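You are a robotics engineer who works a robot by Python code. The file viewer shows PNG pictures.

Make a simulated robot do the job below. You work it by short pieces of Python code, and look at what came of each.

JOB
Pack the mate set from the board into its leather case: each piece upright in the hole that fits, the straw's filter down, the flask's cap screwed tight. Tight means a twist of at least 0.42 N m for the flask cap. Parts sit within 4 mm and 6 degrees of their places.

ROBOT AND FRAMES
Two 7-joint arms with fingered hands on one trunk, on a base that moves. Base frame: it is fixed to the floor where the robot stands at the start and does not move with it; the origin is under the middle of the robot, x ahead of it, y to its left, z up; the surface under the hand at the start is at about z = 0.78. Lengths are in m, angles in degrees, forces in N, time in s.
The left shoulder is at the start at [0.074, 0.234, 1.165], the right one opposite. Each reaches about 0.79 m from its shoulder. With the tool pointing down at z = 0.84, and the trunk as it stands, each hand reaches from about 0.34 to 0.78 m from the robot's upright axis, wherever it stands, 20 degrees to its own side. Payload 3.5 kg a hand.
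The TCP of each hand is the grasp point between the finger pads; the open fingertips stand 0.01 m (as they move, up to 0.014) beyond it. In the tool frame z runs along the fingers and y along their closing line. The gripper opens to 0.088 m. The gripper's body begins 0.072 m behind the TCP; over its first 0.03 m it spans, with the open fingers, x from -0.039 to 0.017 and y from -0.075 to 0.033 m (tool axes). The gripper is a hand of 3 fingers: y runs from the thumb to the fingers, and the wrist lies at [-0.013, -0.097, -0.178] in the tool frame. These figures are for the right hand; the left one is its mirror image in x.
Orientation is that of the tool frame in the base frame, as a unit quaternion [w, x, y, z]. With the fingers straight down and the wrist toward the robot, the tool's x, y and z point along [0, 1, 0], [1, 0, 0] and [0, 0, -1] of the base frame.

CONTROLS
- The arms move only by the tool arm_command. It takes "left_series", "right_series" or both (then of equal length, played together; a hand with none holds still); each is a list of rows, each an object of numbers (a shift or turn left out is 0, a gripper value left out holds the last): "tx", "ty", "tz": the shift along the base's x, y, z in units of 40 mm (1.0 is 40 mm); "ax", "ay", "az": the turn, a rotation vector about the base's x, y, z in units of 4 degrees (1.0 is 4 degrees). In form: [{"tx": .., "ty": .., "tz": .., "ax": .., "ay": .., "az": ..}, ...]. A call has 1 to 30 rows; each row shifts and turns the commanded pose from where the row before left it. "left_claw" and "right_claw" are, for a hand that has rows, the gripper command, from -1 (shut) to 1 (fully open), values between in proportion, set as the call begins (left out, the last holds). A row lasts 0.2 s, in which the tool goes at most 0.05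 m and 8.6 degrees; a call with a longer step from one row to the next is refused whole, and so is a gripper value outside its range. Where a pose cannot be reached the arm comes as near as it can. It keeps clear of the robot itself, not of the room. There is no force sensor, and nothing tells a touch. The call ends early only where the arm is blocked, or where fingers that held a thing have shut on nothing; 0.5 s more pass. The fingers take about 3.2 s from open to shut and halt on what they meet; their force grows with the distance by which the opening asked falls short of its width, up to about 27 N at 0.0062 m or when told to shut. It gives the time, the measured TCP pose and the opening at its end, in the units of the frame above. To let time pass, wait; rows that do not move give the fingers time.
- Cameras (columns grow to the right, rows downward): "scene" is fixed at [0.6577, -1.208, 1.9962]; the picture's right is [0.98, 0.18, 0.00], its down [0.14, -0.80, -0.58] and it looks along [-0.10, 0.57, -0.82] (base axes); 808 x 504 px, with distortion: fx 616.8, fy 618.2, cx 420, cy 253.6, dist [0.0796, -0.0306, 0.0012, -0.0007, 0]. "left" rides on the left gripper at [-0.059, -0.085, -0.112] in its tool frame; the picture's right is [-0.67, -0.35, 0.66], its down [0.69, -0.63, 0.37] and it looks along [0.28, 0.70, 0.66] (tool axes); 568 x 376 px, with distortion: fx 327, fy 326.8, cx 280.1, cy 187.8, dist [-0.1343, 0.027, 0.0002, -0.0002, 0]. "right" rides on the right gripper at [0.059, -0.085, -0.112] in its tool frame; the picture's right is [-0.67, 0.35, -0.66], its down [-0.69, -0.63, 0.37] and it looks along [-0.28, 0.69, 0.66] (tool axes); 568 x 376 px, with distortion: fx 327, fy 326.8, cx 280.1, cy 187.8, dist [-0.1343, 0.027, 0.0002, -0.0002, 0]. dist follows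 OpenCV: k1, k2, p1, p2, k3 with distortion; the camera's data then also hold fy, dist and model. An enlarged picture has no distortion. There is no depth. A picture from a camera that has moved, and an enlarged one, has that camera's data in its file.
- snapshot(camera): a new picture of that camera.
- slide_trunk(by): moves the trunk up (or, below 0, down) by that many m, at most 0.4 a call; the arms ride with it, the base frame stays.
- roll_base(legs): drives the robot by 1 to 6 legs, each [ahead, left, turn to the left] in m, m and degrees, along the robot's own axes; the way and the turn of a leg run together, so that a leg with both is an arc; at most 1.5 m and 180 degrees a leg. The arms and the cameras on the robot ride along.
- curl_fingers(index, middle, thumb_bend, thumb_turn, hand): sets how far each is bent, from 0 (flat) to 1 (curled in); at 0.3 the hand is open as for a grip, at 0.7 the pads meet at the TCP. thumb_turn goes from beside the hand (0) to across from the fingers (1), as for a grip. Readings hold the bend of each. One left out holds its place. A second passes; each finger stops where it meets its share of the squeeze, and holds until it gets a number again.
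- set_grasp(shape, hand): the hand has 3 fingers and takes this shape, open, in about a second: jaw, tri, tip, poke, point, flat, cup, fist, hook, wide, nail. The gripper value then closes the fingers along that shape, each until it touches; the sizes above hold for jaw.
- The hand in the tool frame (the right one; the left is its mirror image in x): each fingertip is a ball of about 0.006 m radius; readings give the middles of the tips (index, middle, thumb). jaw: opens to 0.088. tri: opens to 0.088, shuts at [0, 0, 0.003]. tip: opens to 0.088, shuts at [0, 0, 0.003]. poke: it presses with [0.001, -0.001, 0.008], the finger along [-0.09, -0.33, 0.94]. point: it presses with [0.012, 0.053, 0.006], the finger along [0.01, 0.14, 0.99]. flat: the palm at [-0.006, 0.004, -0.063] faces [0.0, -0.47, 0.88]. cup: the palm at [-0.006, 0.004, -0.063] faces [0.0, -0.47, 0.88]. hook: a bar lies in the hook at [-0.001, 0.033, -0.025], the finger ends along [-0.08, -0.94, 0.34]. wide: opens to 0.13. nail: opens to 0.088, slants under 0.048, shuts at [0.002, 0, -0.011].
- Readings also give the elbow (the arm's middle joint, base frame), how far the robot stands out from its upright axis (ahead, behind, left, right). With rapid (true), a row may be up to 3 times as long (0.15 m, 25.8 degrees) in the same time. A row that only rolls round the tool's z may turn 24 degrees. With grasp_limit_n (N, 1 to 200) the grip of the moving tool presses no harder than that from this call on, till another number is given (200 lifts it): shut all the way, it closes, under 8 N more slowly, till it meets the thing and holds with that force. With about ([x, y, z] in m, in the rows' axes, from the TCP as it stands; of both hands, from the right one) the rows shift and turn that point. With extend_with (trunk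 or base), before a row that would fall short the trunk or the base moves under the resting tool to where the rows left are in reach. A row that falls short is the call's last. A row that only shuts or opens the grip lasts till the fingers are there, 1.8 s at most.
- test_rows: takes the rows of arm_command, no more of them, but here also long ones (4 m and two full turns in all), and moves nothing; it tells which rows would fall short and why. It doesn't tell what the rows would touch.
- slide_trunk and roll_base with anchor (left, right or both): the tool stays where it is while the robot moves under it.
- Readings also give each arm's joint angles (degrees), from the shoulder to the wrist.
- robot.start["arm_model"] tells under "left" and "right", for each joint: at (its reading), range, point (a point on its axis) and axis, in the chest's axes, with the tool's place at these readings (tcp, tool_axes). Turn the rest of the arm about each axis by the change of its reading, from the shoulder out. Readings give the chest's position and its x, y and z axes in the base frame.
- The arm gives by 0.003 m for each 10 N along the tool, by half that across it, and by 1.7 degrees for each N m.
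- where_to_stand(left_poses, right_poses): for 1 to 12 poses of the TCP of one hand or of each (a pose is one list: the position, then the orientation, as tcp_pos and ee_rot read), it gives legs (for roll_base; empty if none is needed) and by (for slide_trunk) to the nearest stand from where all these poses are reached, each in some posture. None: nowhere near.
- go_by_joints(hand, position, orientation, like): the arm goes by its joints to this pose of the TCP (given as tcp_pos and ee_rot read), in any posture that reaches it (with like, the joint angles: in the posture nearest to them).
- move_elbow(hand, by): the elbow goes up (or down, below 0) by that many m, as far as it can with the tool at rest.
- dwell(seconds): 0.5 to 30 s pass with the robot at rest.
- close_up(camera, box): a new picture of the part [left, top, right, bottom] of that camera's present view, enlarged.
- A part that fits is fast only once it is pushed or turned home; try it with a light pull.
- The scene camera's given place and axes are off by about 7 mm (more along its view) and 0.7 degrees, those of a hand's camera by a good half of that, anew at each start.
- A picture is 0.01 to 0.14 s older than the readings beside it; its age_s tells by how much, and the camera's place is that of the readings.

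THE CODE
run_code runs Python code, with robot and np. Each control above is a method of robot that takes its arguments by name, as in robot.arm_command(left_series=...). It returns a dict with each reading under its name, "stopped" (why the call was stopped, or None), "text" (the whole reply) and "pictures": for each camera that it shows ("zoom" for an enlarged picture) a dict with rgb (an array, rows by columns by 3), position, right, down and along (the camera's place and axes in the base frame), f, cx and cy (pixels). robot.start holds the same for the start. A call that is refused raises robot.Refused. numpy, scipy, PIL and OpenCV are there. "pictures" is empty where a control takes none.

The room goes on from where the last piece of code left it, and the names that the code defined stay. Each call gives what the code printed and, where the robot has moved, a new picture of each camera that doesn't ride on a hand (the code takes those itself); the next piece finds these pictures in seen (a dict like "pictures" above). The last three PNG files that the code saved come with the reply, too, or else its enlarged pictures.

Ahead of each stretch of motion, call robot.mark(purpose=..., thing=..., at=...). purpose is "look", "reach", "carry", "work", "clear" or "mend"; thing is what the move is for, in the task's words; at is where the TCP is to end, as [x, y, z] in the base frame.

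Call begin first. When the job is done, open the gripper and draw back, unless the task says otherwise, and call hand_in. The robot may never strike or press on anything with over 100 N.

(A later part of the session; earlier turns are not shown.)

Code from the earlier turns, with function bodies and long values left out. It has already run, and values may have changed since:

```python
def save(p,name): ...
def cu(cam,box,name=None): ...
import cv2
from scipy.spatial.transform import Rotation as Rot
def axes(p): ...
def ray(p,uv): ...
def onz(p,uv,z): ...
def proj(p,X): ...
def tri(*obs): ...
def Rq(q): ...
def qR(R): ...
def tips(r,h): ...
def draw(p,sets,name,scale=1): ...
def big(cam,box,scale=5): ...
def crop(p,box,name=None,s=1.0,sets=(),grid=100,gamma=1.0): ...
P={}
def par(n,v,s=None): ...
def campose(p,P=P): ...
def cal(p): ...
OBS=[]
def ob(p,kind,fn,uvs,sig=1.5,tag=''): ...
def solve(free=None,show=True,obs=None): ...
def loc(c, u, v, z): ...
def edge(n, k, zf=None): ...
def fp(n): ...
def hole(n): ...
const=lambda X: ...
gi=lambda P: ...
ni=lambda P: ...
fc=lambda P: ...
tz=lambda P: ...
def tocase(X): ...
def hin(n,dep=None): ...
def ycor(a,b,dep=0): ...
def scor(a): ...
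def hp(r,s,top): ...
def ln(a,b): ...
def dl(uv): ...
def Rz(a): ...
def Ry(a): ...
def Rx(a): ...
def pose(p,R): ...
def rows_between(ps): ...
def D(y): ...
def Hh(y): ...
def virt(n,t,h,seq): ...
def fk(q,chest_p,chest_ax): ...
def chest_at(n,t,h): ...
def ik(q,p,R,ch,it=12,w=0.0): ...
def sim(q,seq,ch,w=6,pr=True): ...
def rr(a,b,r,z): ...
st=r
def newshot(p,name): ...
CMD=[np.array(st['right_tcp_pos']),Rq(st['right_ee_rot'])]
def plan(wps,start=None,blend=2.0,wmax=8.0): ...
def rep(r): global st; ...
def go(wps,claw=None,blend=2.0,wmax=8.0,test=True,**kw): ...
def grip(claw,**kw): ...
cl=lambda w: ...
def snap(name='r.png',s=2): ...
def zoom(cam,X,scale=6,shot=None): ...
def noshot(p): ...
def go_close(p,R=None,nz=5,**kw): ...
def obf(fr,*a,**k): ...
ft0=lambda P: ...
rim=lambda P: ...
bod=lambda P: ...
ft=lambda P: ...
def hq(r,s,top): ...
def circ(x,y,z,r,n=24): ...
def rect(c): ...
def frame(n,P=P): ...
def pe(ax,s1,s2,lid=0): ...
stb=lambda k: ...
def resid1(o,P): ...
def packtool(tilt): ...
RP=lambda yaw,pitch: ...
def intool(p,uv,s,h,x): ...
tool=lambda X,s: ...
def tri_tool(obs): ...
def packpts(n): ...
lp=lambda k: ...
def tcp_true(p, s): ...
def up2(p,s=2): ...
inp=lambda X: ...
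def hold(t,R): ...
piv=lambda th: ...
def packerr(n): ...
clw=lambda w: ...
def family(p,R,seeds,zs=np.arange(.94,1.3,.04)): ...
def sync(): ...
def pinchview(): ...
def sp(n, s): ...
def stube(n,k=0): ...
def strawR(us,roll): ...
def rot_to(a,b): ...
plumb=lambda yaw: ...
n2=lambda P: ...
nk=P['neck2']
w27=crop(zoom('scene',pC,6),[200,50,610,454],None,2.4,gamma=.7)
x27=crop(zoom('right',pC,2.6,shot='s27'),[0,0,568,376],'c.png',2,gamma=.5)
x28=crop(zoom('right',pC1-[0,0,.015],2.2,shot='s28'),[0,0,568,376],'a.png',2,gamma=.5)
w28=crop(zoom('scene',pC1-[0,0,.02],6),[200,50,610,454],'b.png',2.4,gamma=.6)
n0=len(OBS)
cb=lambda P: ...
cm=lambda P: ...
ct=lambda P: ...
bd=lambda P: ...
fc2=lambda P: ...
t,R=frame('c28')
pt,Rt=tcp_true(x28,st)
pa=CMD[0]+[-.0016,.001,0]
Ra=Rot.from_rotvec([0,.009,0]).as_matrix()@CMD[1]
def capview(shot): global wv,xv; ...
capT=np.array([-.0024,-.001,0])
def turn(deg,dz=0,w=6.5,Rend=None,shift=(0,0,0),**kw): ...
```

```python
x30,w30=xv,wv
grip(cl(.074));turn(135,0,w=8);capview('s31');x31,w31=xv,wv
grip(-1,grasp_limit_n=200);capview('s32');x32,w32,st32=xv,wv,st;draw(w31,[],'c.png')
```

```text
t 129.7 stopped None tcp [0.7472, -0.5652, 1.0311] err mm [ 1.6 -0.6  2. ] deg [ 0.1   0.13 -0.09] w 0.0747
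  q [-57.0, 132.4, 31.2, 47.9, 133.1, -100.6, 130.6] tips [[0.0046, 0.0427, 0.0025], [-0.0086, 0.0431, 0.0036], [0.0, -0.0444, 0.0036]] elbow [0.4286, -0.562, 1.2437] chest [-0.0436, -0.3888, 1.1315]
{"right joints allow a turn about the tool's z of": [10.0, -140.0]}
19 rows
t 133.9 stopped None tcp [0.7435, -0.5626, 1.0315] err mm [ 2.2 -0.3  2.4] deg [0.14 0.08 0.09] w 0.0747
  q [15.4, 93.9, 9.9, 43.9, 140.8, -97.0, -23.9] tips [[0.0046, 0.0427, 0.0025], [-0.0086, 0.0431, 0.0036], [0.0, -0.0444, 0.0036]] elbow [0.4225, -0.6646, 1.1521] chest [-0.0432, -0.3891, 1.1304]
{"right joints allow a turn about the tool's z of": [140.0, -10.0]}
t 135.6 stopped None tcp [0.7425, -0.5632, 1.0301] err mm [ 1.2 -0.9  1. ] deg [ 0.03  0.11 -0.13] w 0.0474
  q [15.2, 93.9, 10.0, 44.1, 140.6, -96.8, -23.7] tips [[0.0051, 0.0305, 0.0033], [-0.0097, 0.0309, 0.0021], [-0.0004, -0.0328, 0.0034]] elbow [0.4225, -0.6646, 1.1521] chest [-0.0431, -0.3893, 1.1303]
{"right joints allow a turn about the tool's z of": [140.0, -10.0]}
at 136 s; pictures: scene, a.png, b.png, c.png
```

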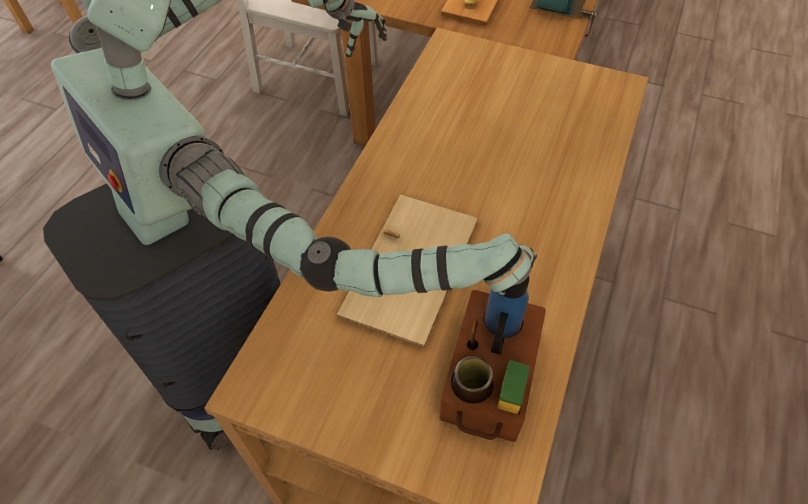

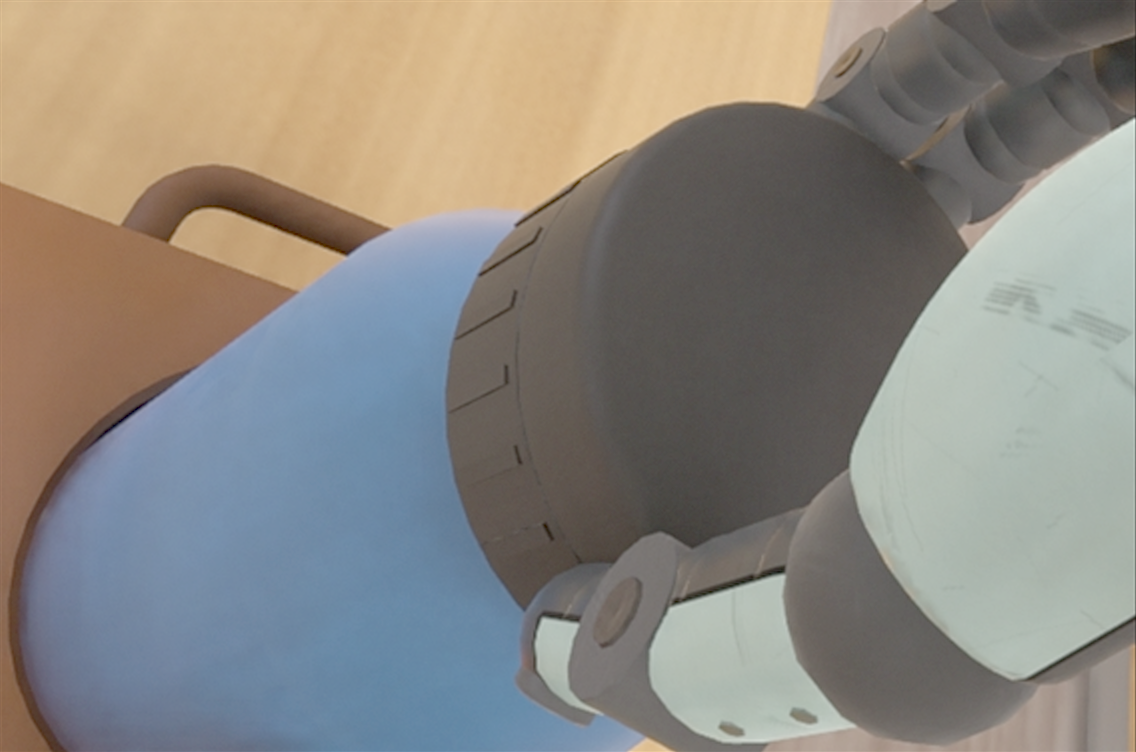

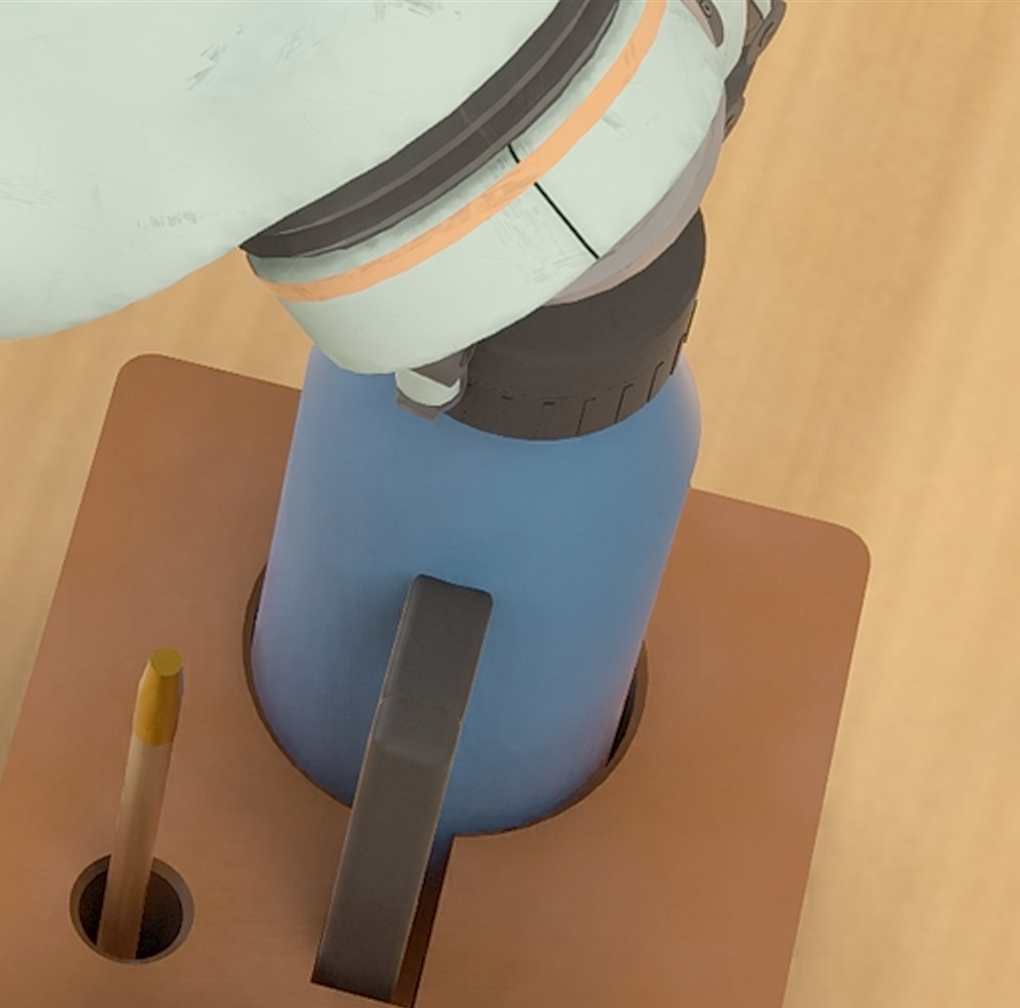

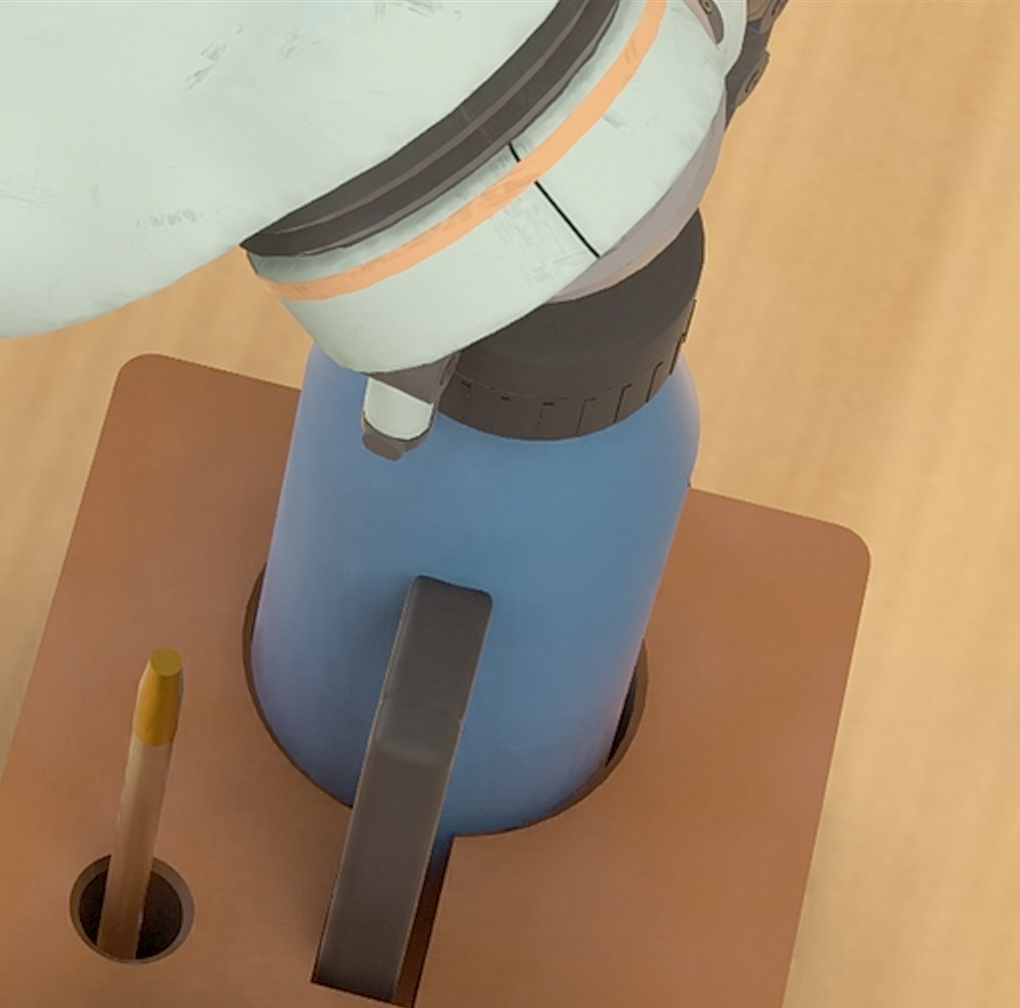

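```python
turn(-100,-.003,shift=(-.001,.0003,0));capview('s33')
```

```text
17 rows
t 139.5 stopped None tcp [0.745, -0.5627, 1.0292] err mm [0.8 0.1 3.1] deg [-0.11 -0.31 -0.3 ] w 0.0446
  q [-40.9, 112.1, 38.3, 71.6, 102.7, -89.3, 106.4] tips [[0.0051, 0.0305, 0.0033], [-0.0097, 0.0309, 0.0021], [0.0008, -0.0323, 0.0033]] elbow [0.4077, -0.656, 1.2274] chest [-0.0439, -0.3891, 1.1292]
{"right joints allow a turn about the tool's z of": [40.0, -110.0]}
at 139 s; pictures: scene, a.png, b.png
```

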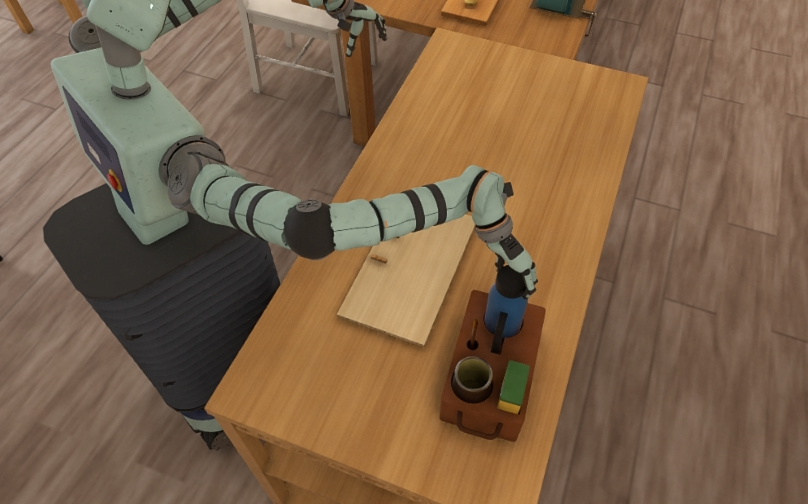

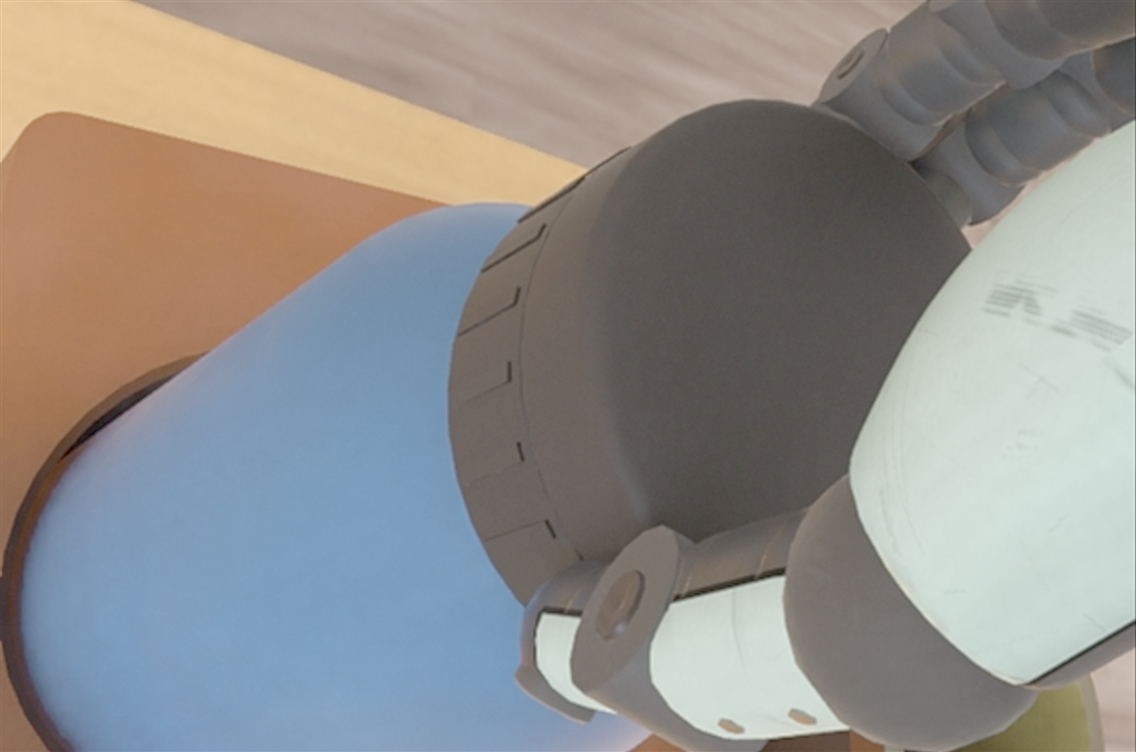

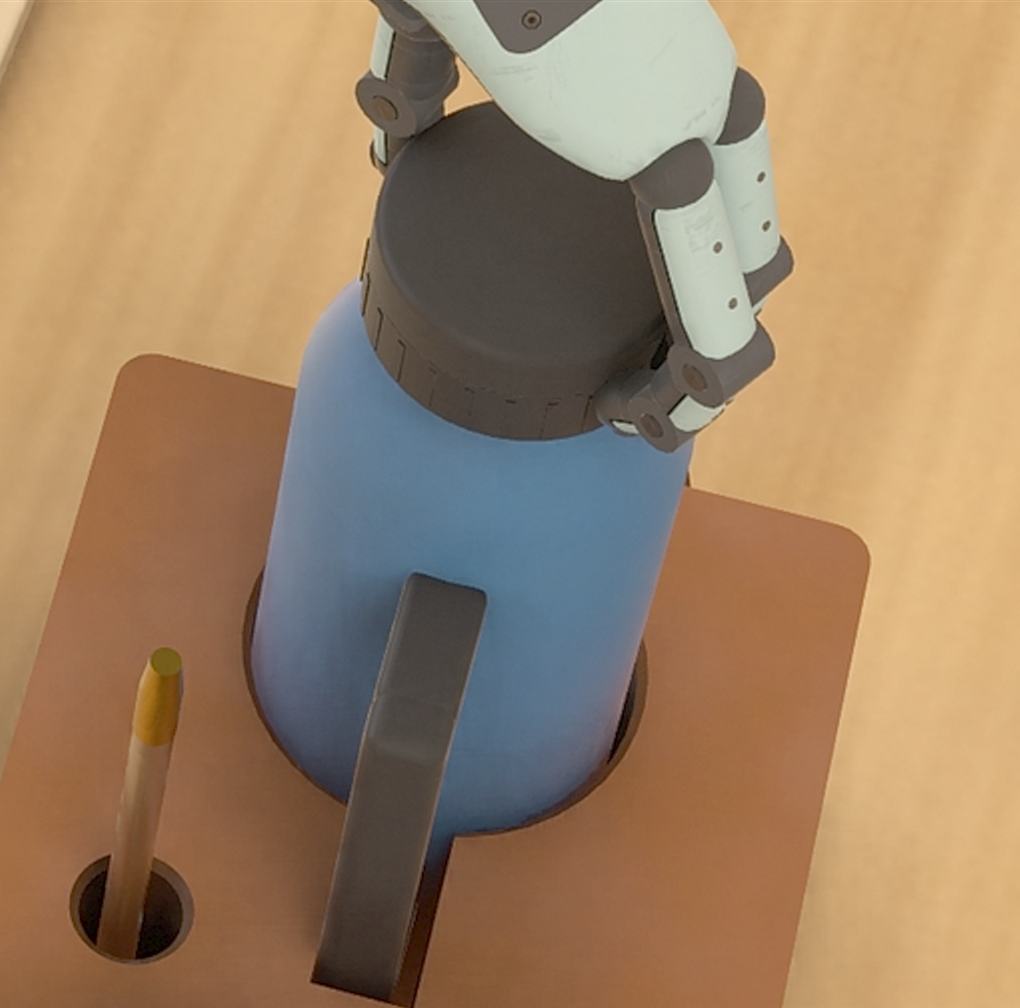

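```python
x33,w33=xv,wv
turn(-37,-.0004,w=5);capview('s34')
```

```text
9 rows
t 141.5 stopped None tcp [0.7466, -0.5646, 1.0292] err mm [ 2.1 -0.2  3.5] deg [ 0.   0.  -0.3] w 0.0446
  q [-58.1, 133.3, 30.6, 46.6, 135.2, -101.2, 132.2] tips [[0.0051, 0.0305, 0.0033], [-0.0097, 0.0309, 0.0021], [-0.0006, -0.0326, 0.0031]] elbow [0.4316, -0.5553, 1.244] chest [-0.0437, -0.3887, 1.1292]
{"right joints allow a turn about the tool's z of": [0.0, -140.0]}
at 141 s; pictures: scene, a.png, b.png
```

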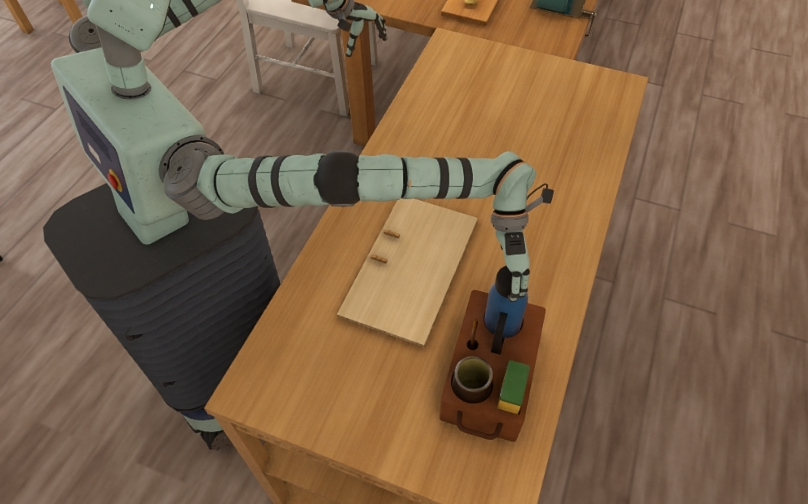

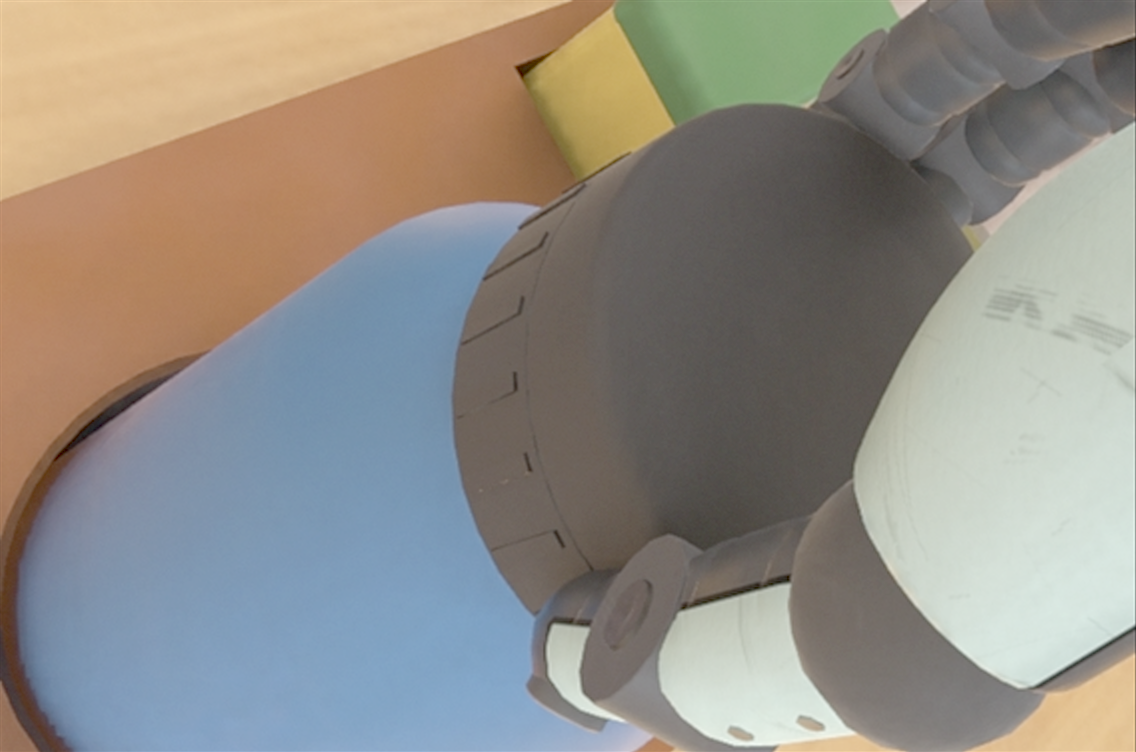

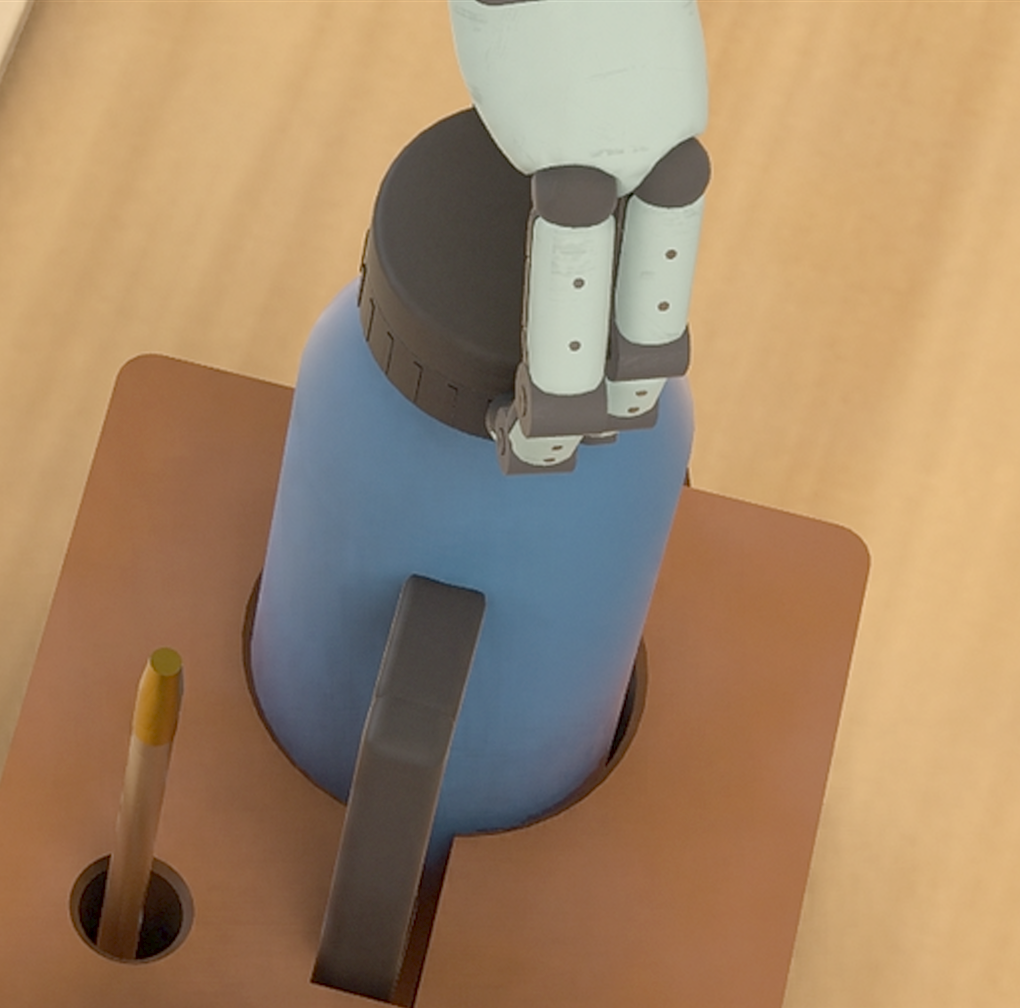

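```python
def far(): return dict(cu('right',[330,0,510,115]),cam='right')
def spring(a,b):
    ga,gb=[cv2.GaussianBlur(cv2.cvtColor(np.asarray(p['rgb']).astype('uint8'),cv2.COLOR_RGB2GRAY),(0,0),1) for p in(a,b)]
    p0=cv2.goodFeaturesToTrack(ga,150,.04,8);p1,ok,_=cv2.calcOpticalFlowPyrLK(ga,gb,p0,None,winSize=(25,25));m=ok[:,0]==1
    d=lambda p,u:np.c_[(u[:,0,0]-p['cx'])/p['f'],(u[:,0,1]-p['cy'])/p['f'],np.ones(len(u))]@axes(a).T
    A,B=d(a,p0[m]),d(b,p1[m]);da=np.degrees(np.arctan2(A[:,1],A[:,0])-np.arctan2(B[:,1],B[:,0]))
    print('hand yaw change deg',np.round(np.percentile(da,[25,50,75]),3),len(da));return np.median(da)
fa=far();grip(cl(.074));fb=far();spring(fa,fb)
turn(120,0,w=8)
grip(-1);capview('s35');x35,w35=xv,wv;draw(fa,[],'c.png')
```

```text
t 142.8 stopped None tcp [0.7455, -0.5651, 1.0273] err mm [ 1.  -0.7  1.6] deg [-0.01  0.11 -0.07] w 0.0741
  q [-58.1, 133.3, 30.6, 46.8, 135.2, -101.1, 132.2] tips [[0.005, 0.0435, 0.0033], [-0.0105, 0.0434, 0.0042], [-0.0008, -0.0435, 0.0014]] elbow [0.4316, -0.5553, 1.244] chest [-0.0434, -0.3889, 1.1292]
{"right joints allow a turn about the tool's z of": [0.0, -140.0]}
hand yaw change deg [-6.136 -0.233 -0.032] 74
17 rows
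t 146.4 stopped None tcp [0.7432, -0.5618, 1.027] err mm [ 2.2 -0.2  1.3] deg [-0.04 -0.11 -0.18] w 0.0743
  q [-10.1, 93.8, 29.6, 58.7, 128.7, -80.9, -6.2] tips [[0.0049, 0.0433, 0.0043], [-0.0105, 0.0434, 0.0042], [-0.0008, -0.0435, 0.0014]] elbow [0.4005, -0.6996, 1.1533] chest [-0.0428, -0.3893, 1.1289]
{"right joints allow a turn about the tool's z of": [130.0, -30.0]}
t 148.1 stopped None tcp [0.7429, -0.5623, 1.0266] err mm [ 1.9 -0.7  0.9] deg [-0.06  0.15 -0.03] w 0.0471
  q [-9.9, 93.8, 29.4, 58.5, 128.8, -81.1, -6.3] tips [[0.0046, 0.0318, 0.0025], [-0.0105, 0.0334, 0.0026], [-0.0001, -0.0313, 0.0013]] elbow [0.4005, -0.6996, 1.1533] chest [-0.0429, -0.3895, 1.1289]
{"right joints allow a turn about the tool's z of": [130.0, -30.0]}
at 148 s; pictures: scene, a.png, b.png, c.png
```

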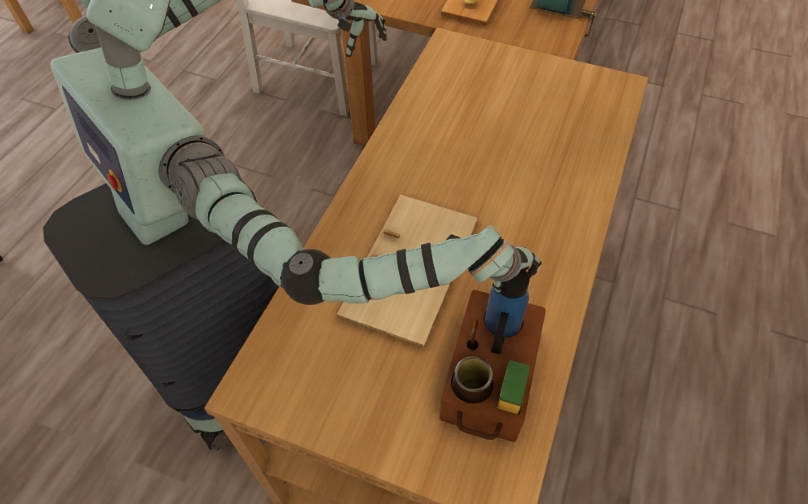

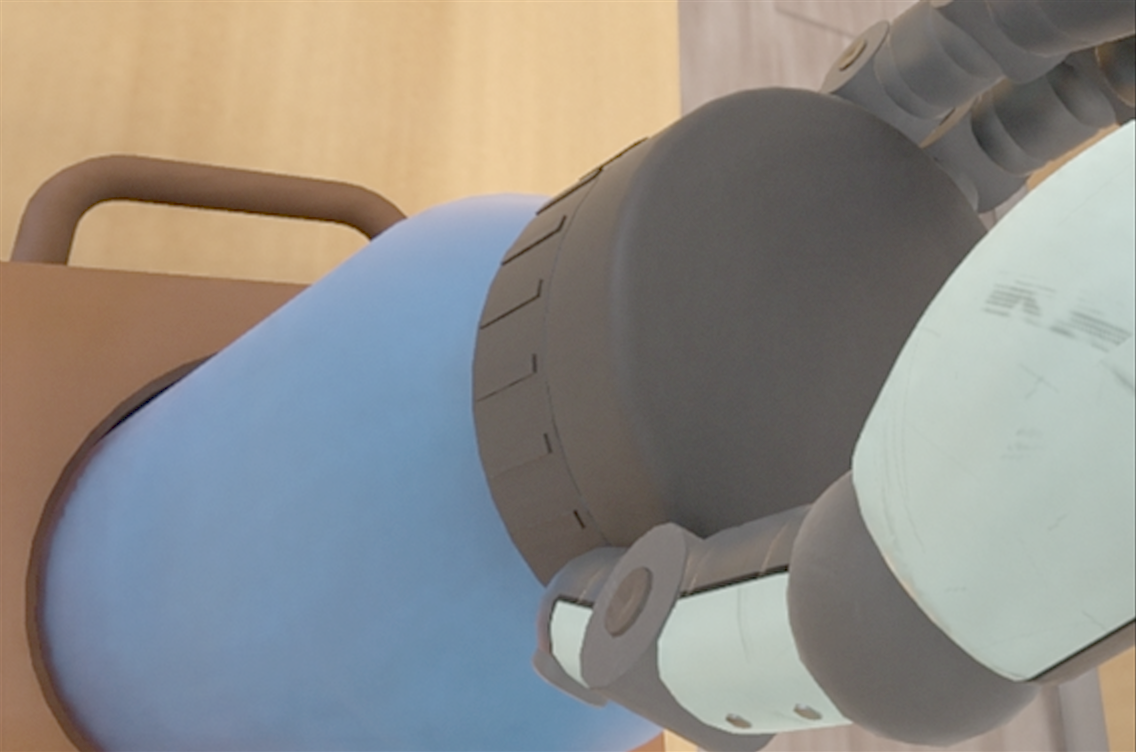

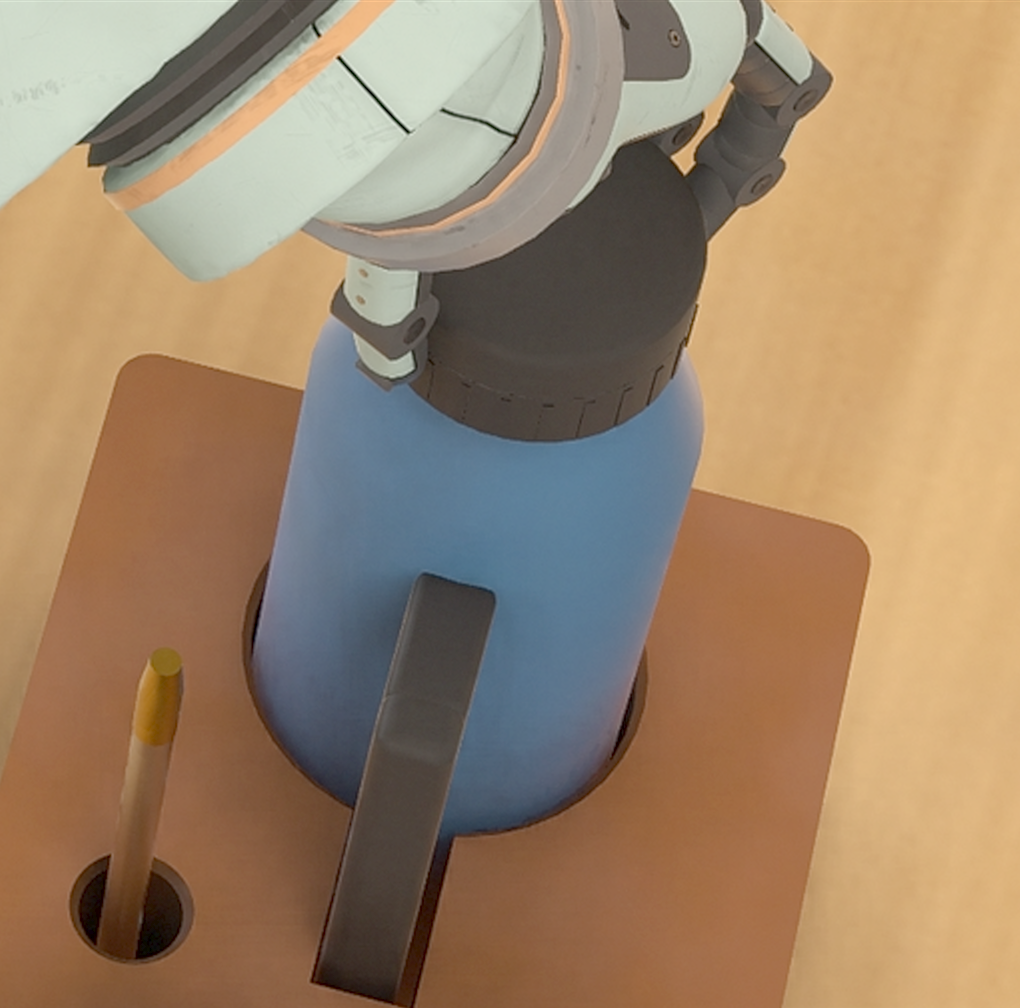

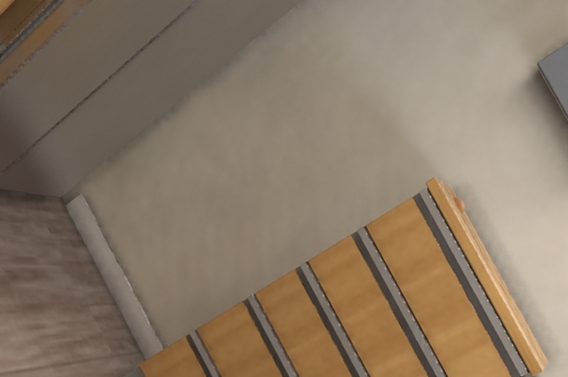

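```python
import inspect
print(CMD)
print({k:v for k,v in st.items() if k not in('pictures','text')})
capview('s35b')
```

```text
[array([ 0.741 , -0.5616,  1.0257]), array([[-0.7071,  0.7071,  0.    ],
       [ 0.7071,  0.7071,  0.    ],
       [ 0.    ,  0.    , -1.    ]])]
{'stopped': None, 'time': 148.1, 'left_tcp_pos': [0.3561, -0.0271, 1.1071], 'left_ee_rot': [-0.001, 0.342, 0.94, 0.0], 'left_grip_width': 0.0876, 'left_shape': 'jaw', 'left_bend': [0.3, 0.3, 0.3, 0.97], 'left_fingertips': [[-0.0046, 0.0491, 0.0025], [0.0091, 0.0497, 0.0028], [0.0002, -0.0496, 0.0001]], 'left_joint angles': [110.2, 23.6, -62.1, 76.8, 101.5, -116.2, 111.5], 'left_elbow': [0.0223, 0.0119, 1.2151], 'right_tcp_pos': [0.7429, -0.5623, 1.0266], 'right_ee_rot': [-0.001, 0.383, 0.924, -0.001], 'right_grip_width': 0.0471, 'right_shape': 'jaw', 'right_bend': [0.46, 0.46, 0.53, 1.0], 'right_fingertips': [[0.0046, 0.0318, 0.0025], [-0.0105, 0.0334, 0.0026], [-0.0001, -0.0313, 0.0013]], 'right_joint angles': [-9.9, 93.8, 29.4, 58.5, 128.8, -81.1, -6.3], 'right_elbow': [0.4005, -0.6996, 1.1533], "right joints allow a turn about the tool's z of": [130.0, -30.0], 'trunk travel left (down, up)': [-0.207, 0.247], 'robot x, y, heading': [-0.063, -0.4067, 49.9], 'stands out': [0.62, 0.243, 0.296, 0.774], 'chest position': [-0.0429, -0.3895, 1.1289], 'chest axes': [[0.6343, 0.7555, -0.164], [-0.7656, 0.6433, 0.0026], [0.1074, 0.1239, 0.9865]]}
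at 148 s; pictures: a.png, b.png
```

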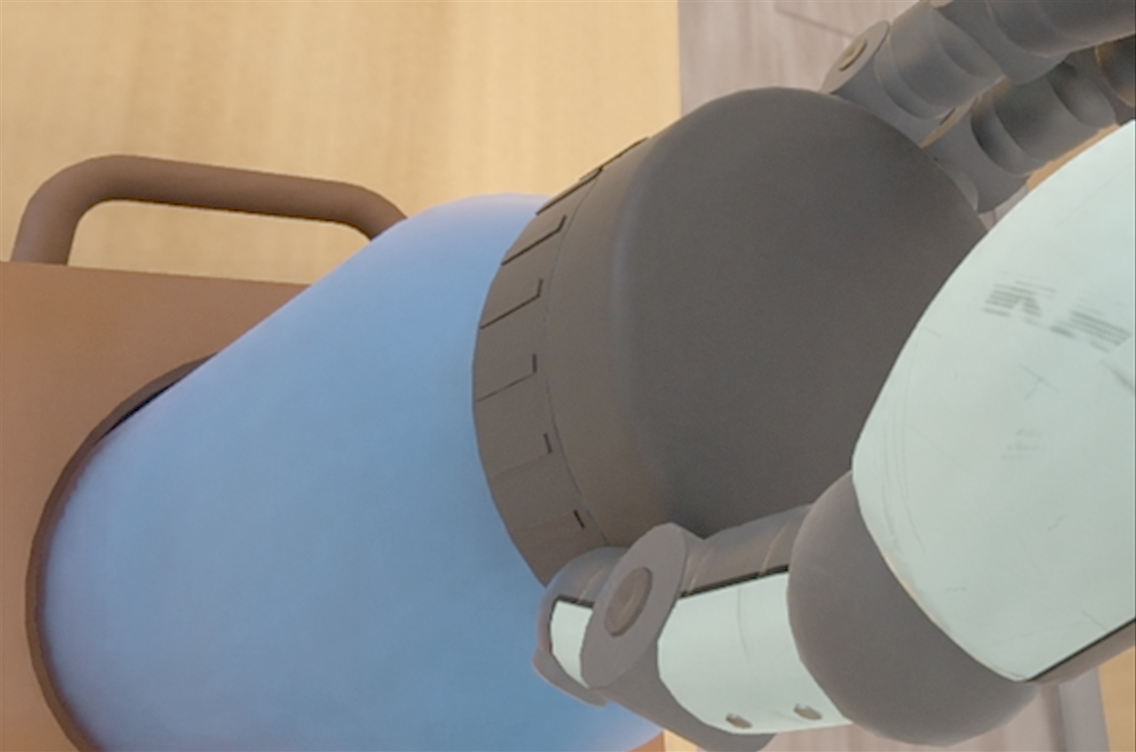

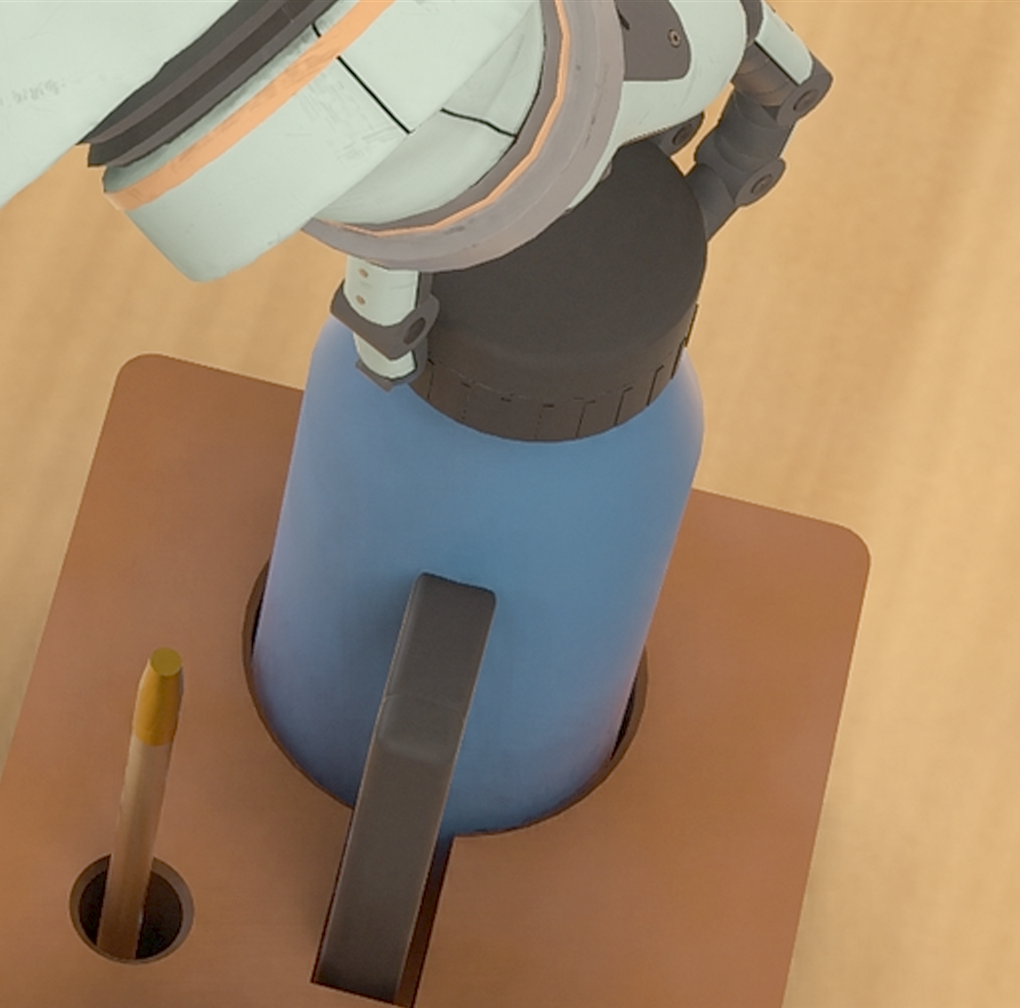

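```python
robot.mark(purpose='work',thing='flask cap',at=CMD[0].tolist())
r=turn(-30,-.001,w=5)
capview('s36')
```

```text
8 rows
t 150.0 stopped None tcp [0.743, -0.5622, 1.0268] err mm [ 0.7 -0.7  2.1] deg [ 0.07  0.09 -0.05] w 0.0441
  q [-27.6, 94.6, 41.7, 73.0, 105.5, -72.7, 35.9] tips [[0.0046, 0.0318, 0.0025], [-0.0084, 0.0334, 0.0032], [-0.0001, -0.0313, 0.0013]] elbow [0.3863, -0.7082, 1.167] chest [-0.043, -0.3892, 1.1289]
{"right joints allow a turn about the tool's z of": [100.0, -50.0]}
at 150 s; pictures: scene, a.png, b.png
```

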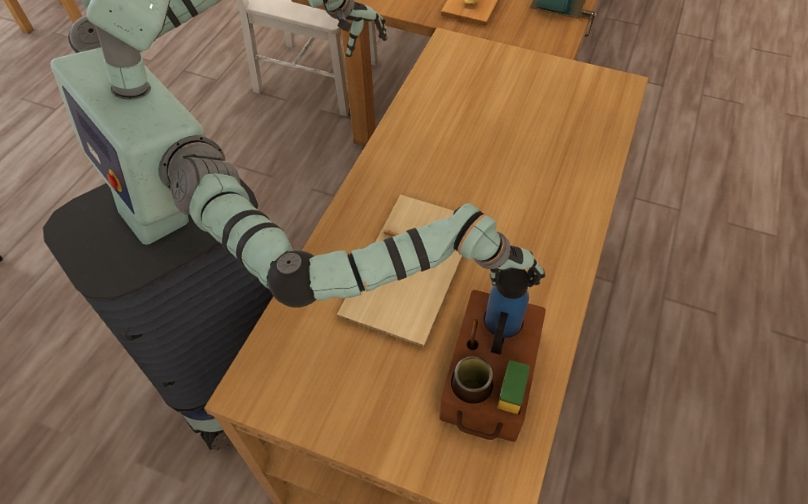

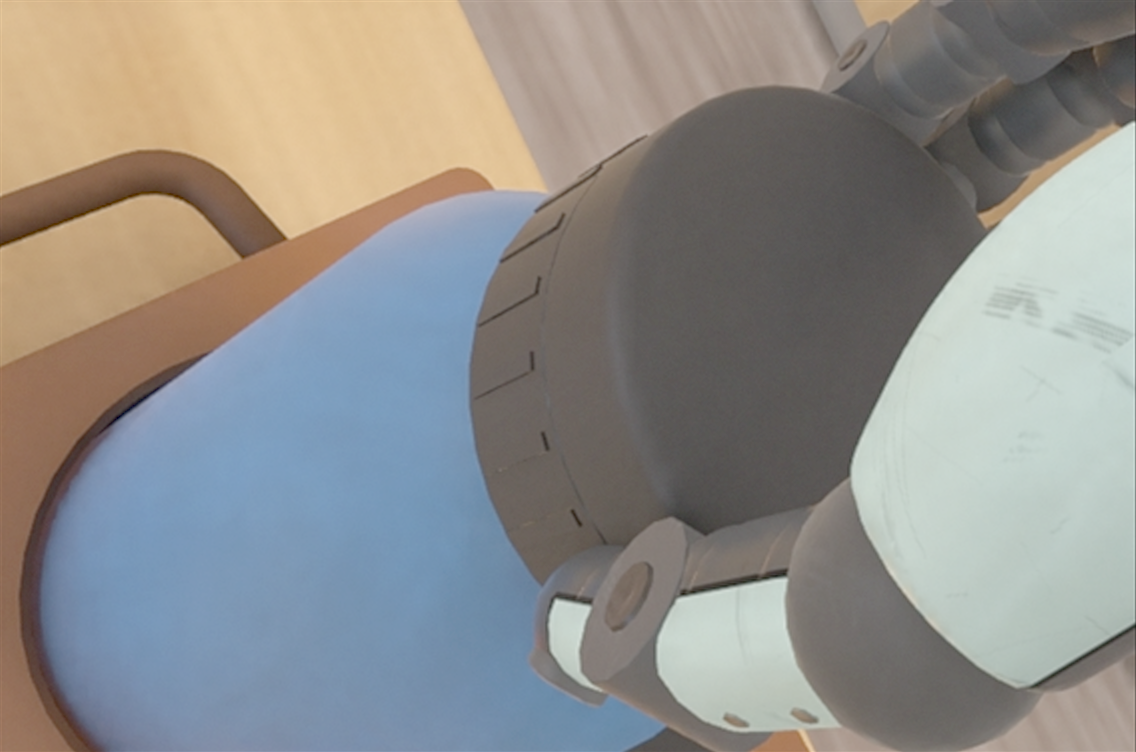

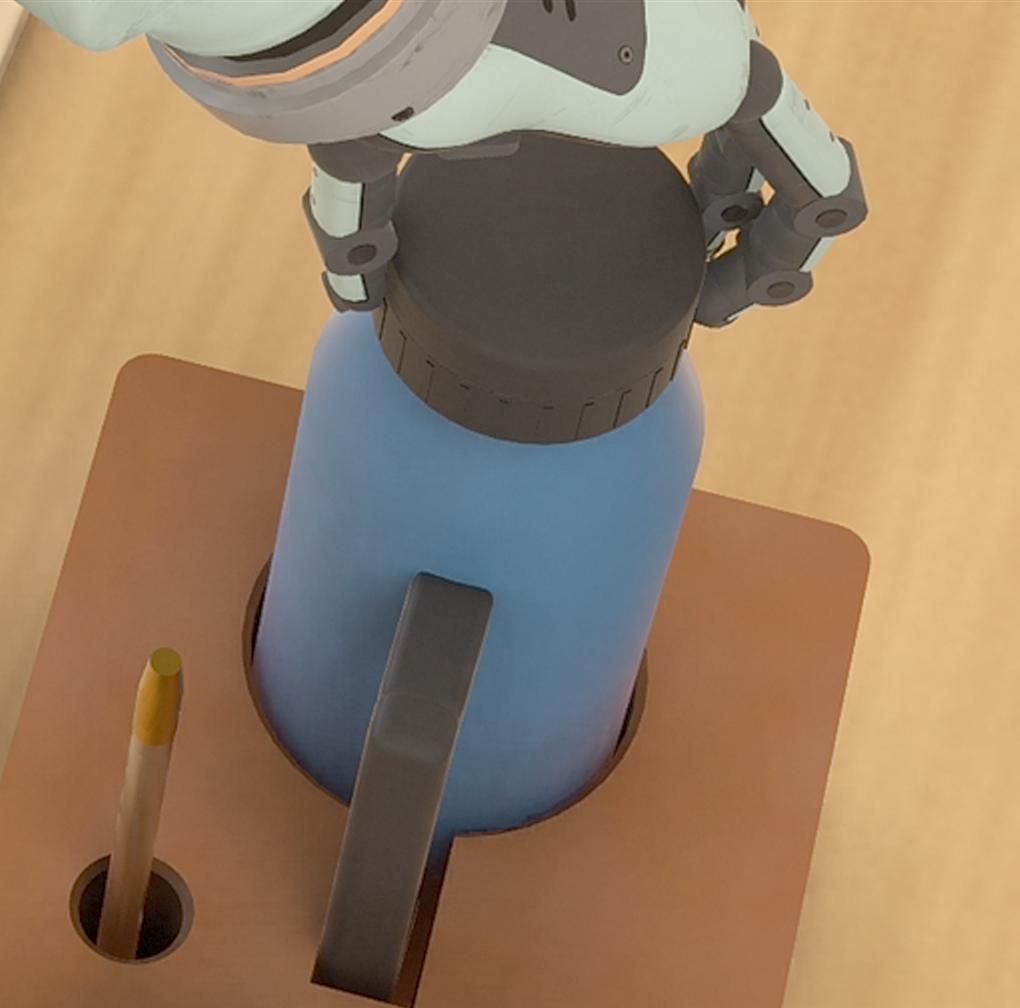

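```python
r=turn(-30,-.0005,w=5)
capview('s37')
```

```text
8 rows
t 151.8 stopped None tcp [0.744, -0.5617, 1.0255] err mm [0.4 0.3 1.3] deg [-0.23  0.11 -0.11] w 0.0441
  q [-33.9, 102.2, 40.0, 76.3, 96.3, -80.4, 79.1] tips [[0.0046, 0.0318, 0.0025], [-0.0084, 0.0334, 0.0032], [-0.0001, -0.0313, 0.0013]] elbow [0.3926, -0.6924, 1.1977] chest [-0.0432, -0.3889, 1.1289]
{"right joints allow a turn about the tool's z of": [70.0, -80.0]}
at 152 s; pictures: scene, a.png, b.png
```

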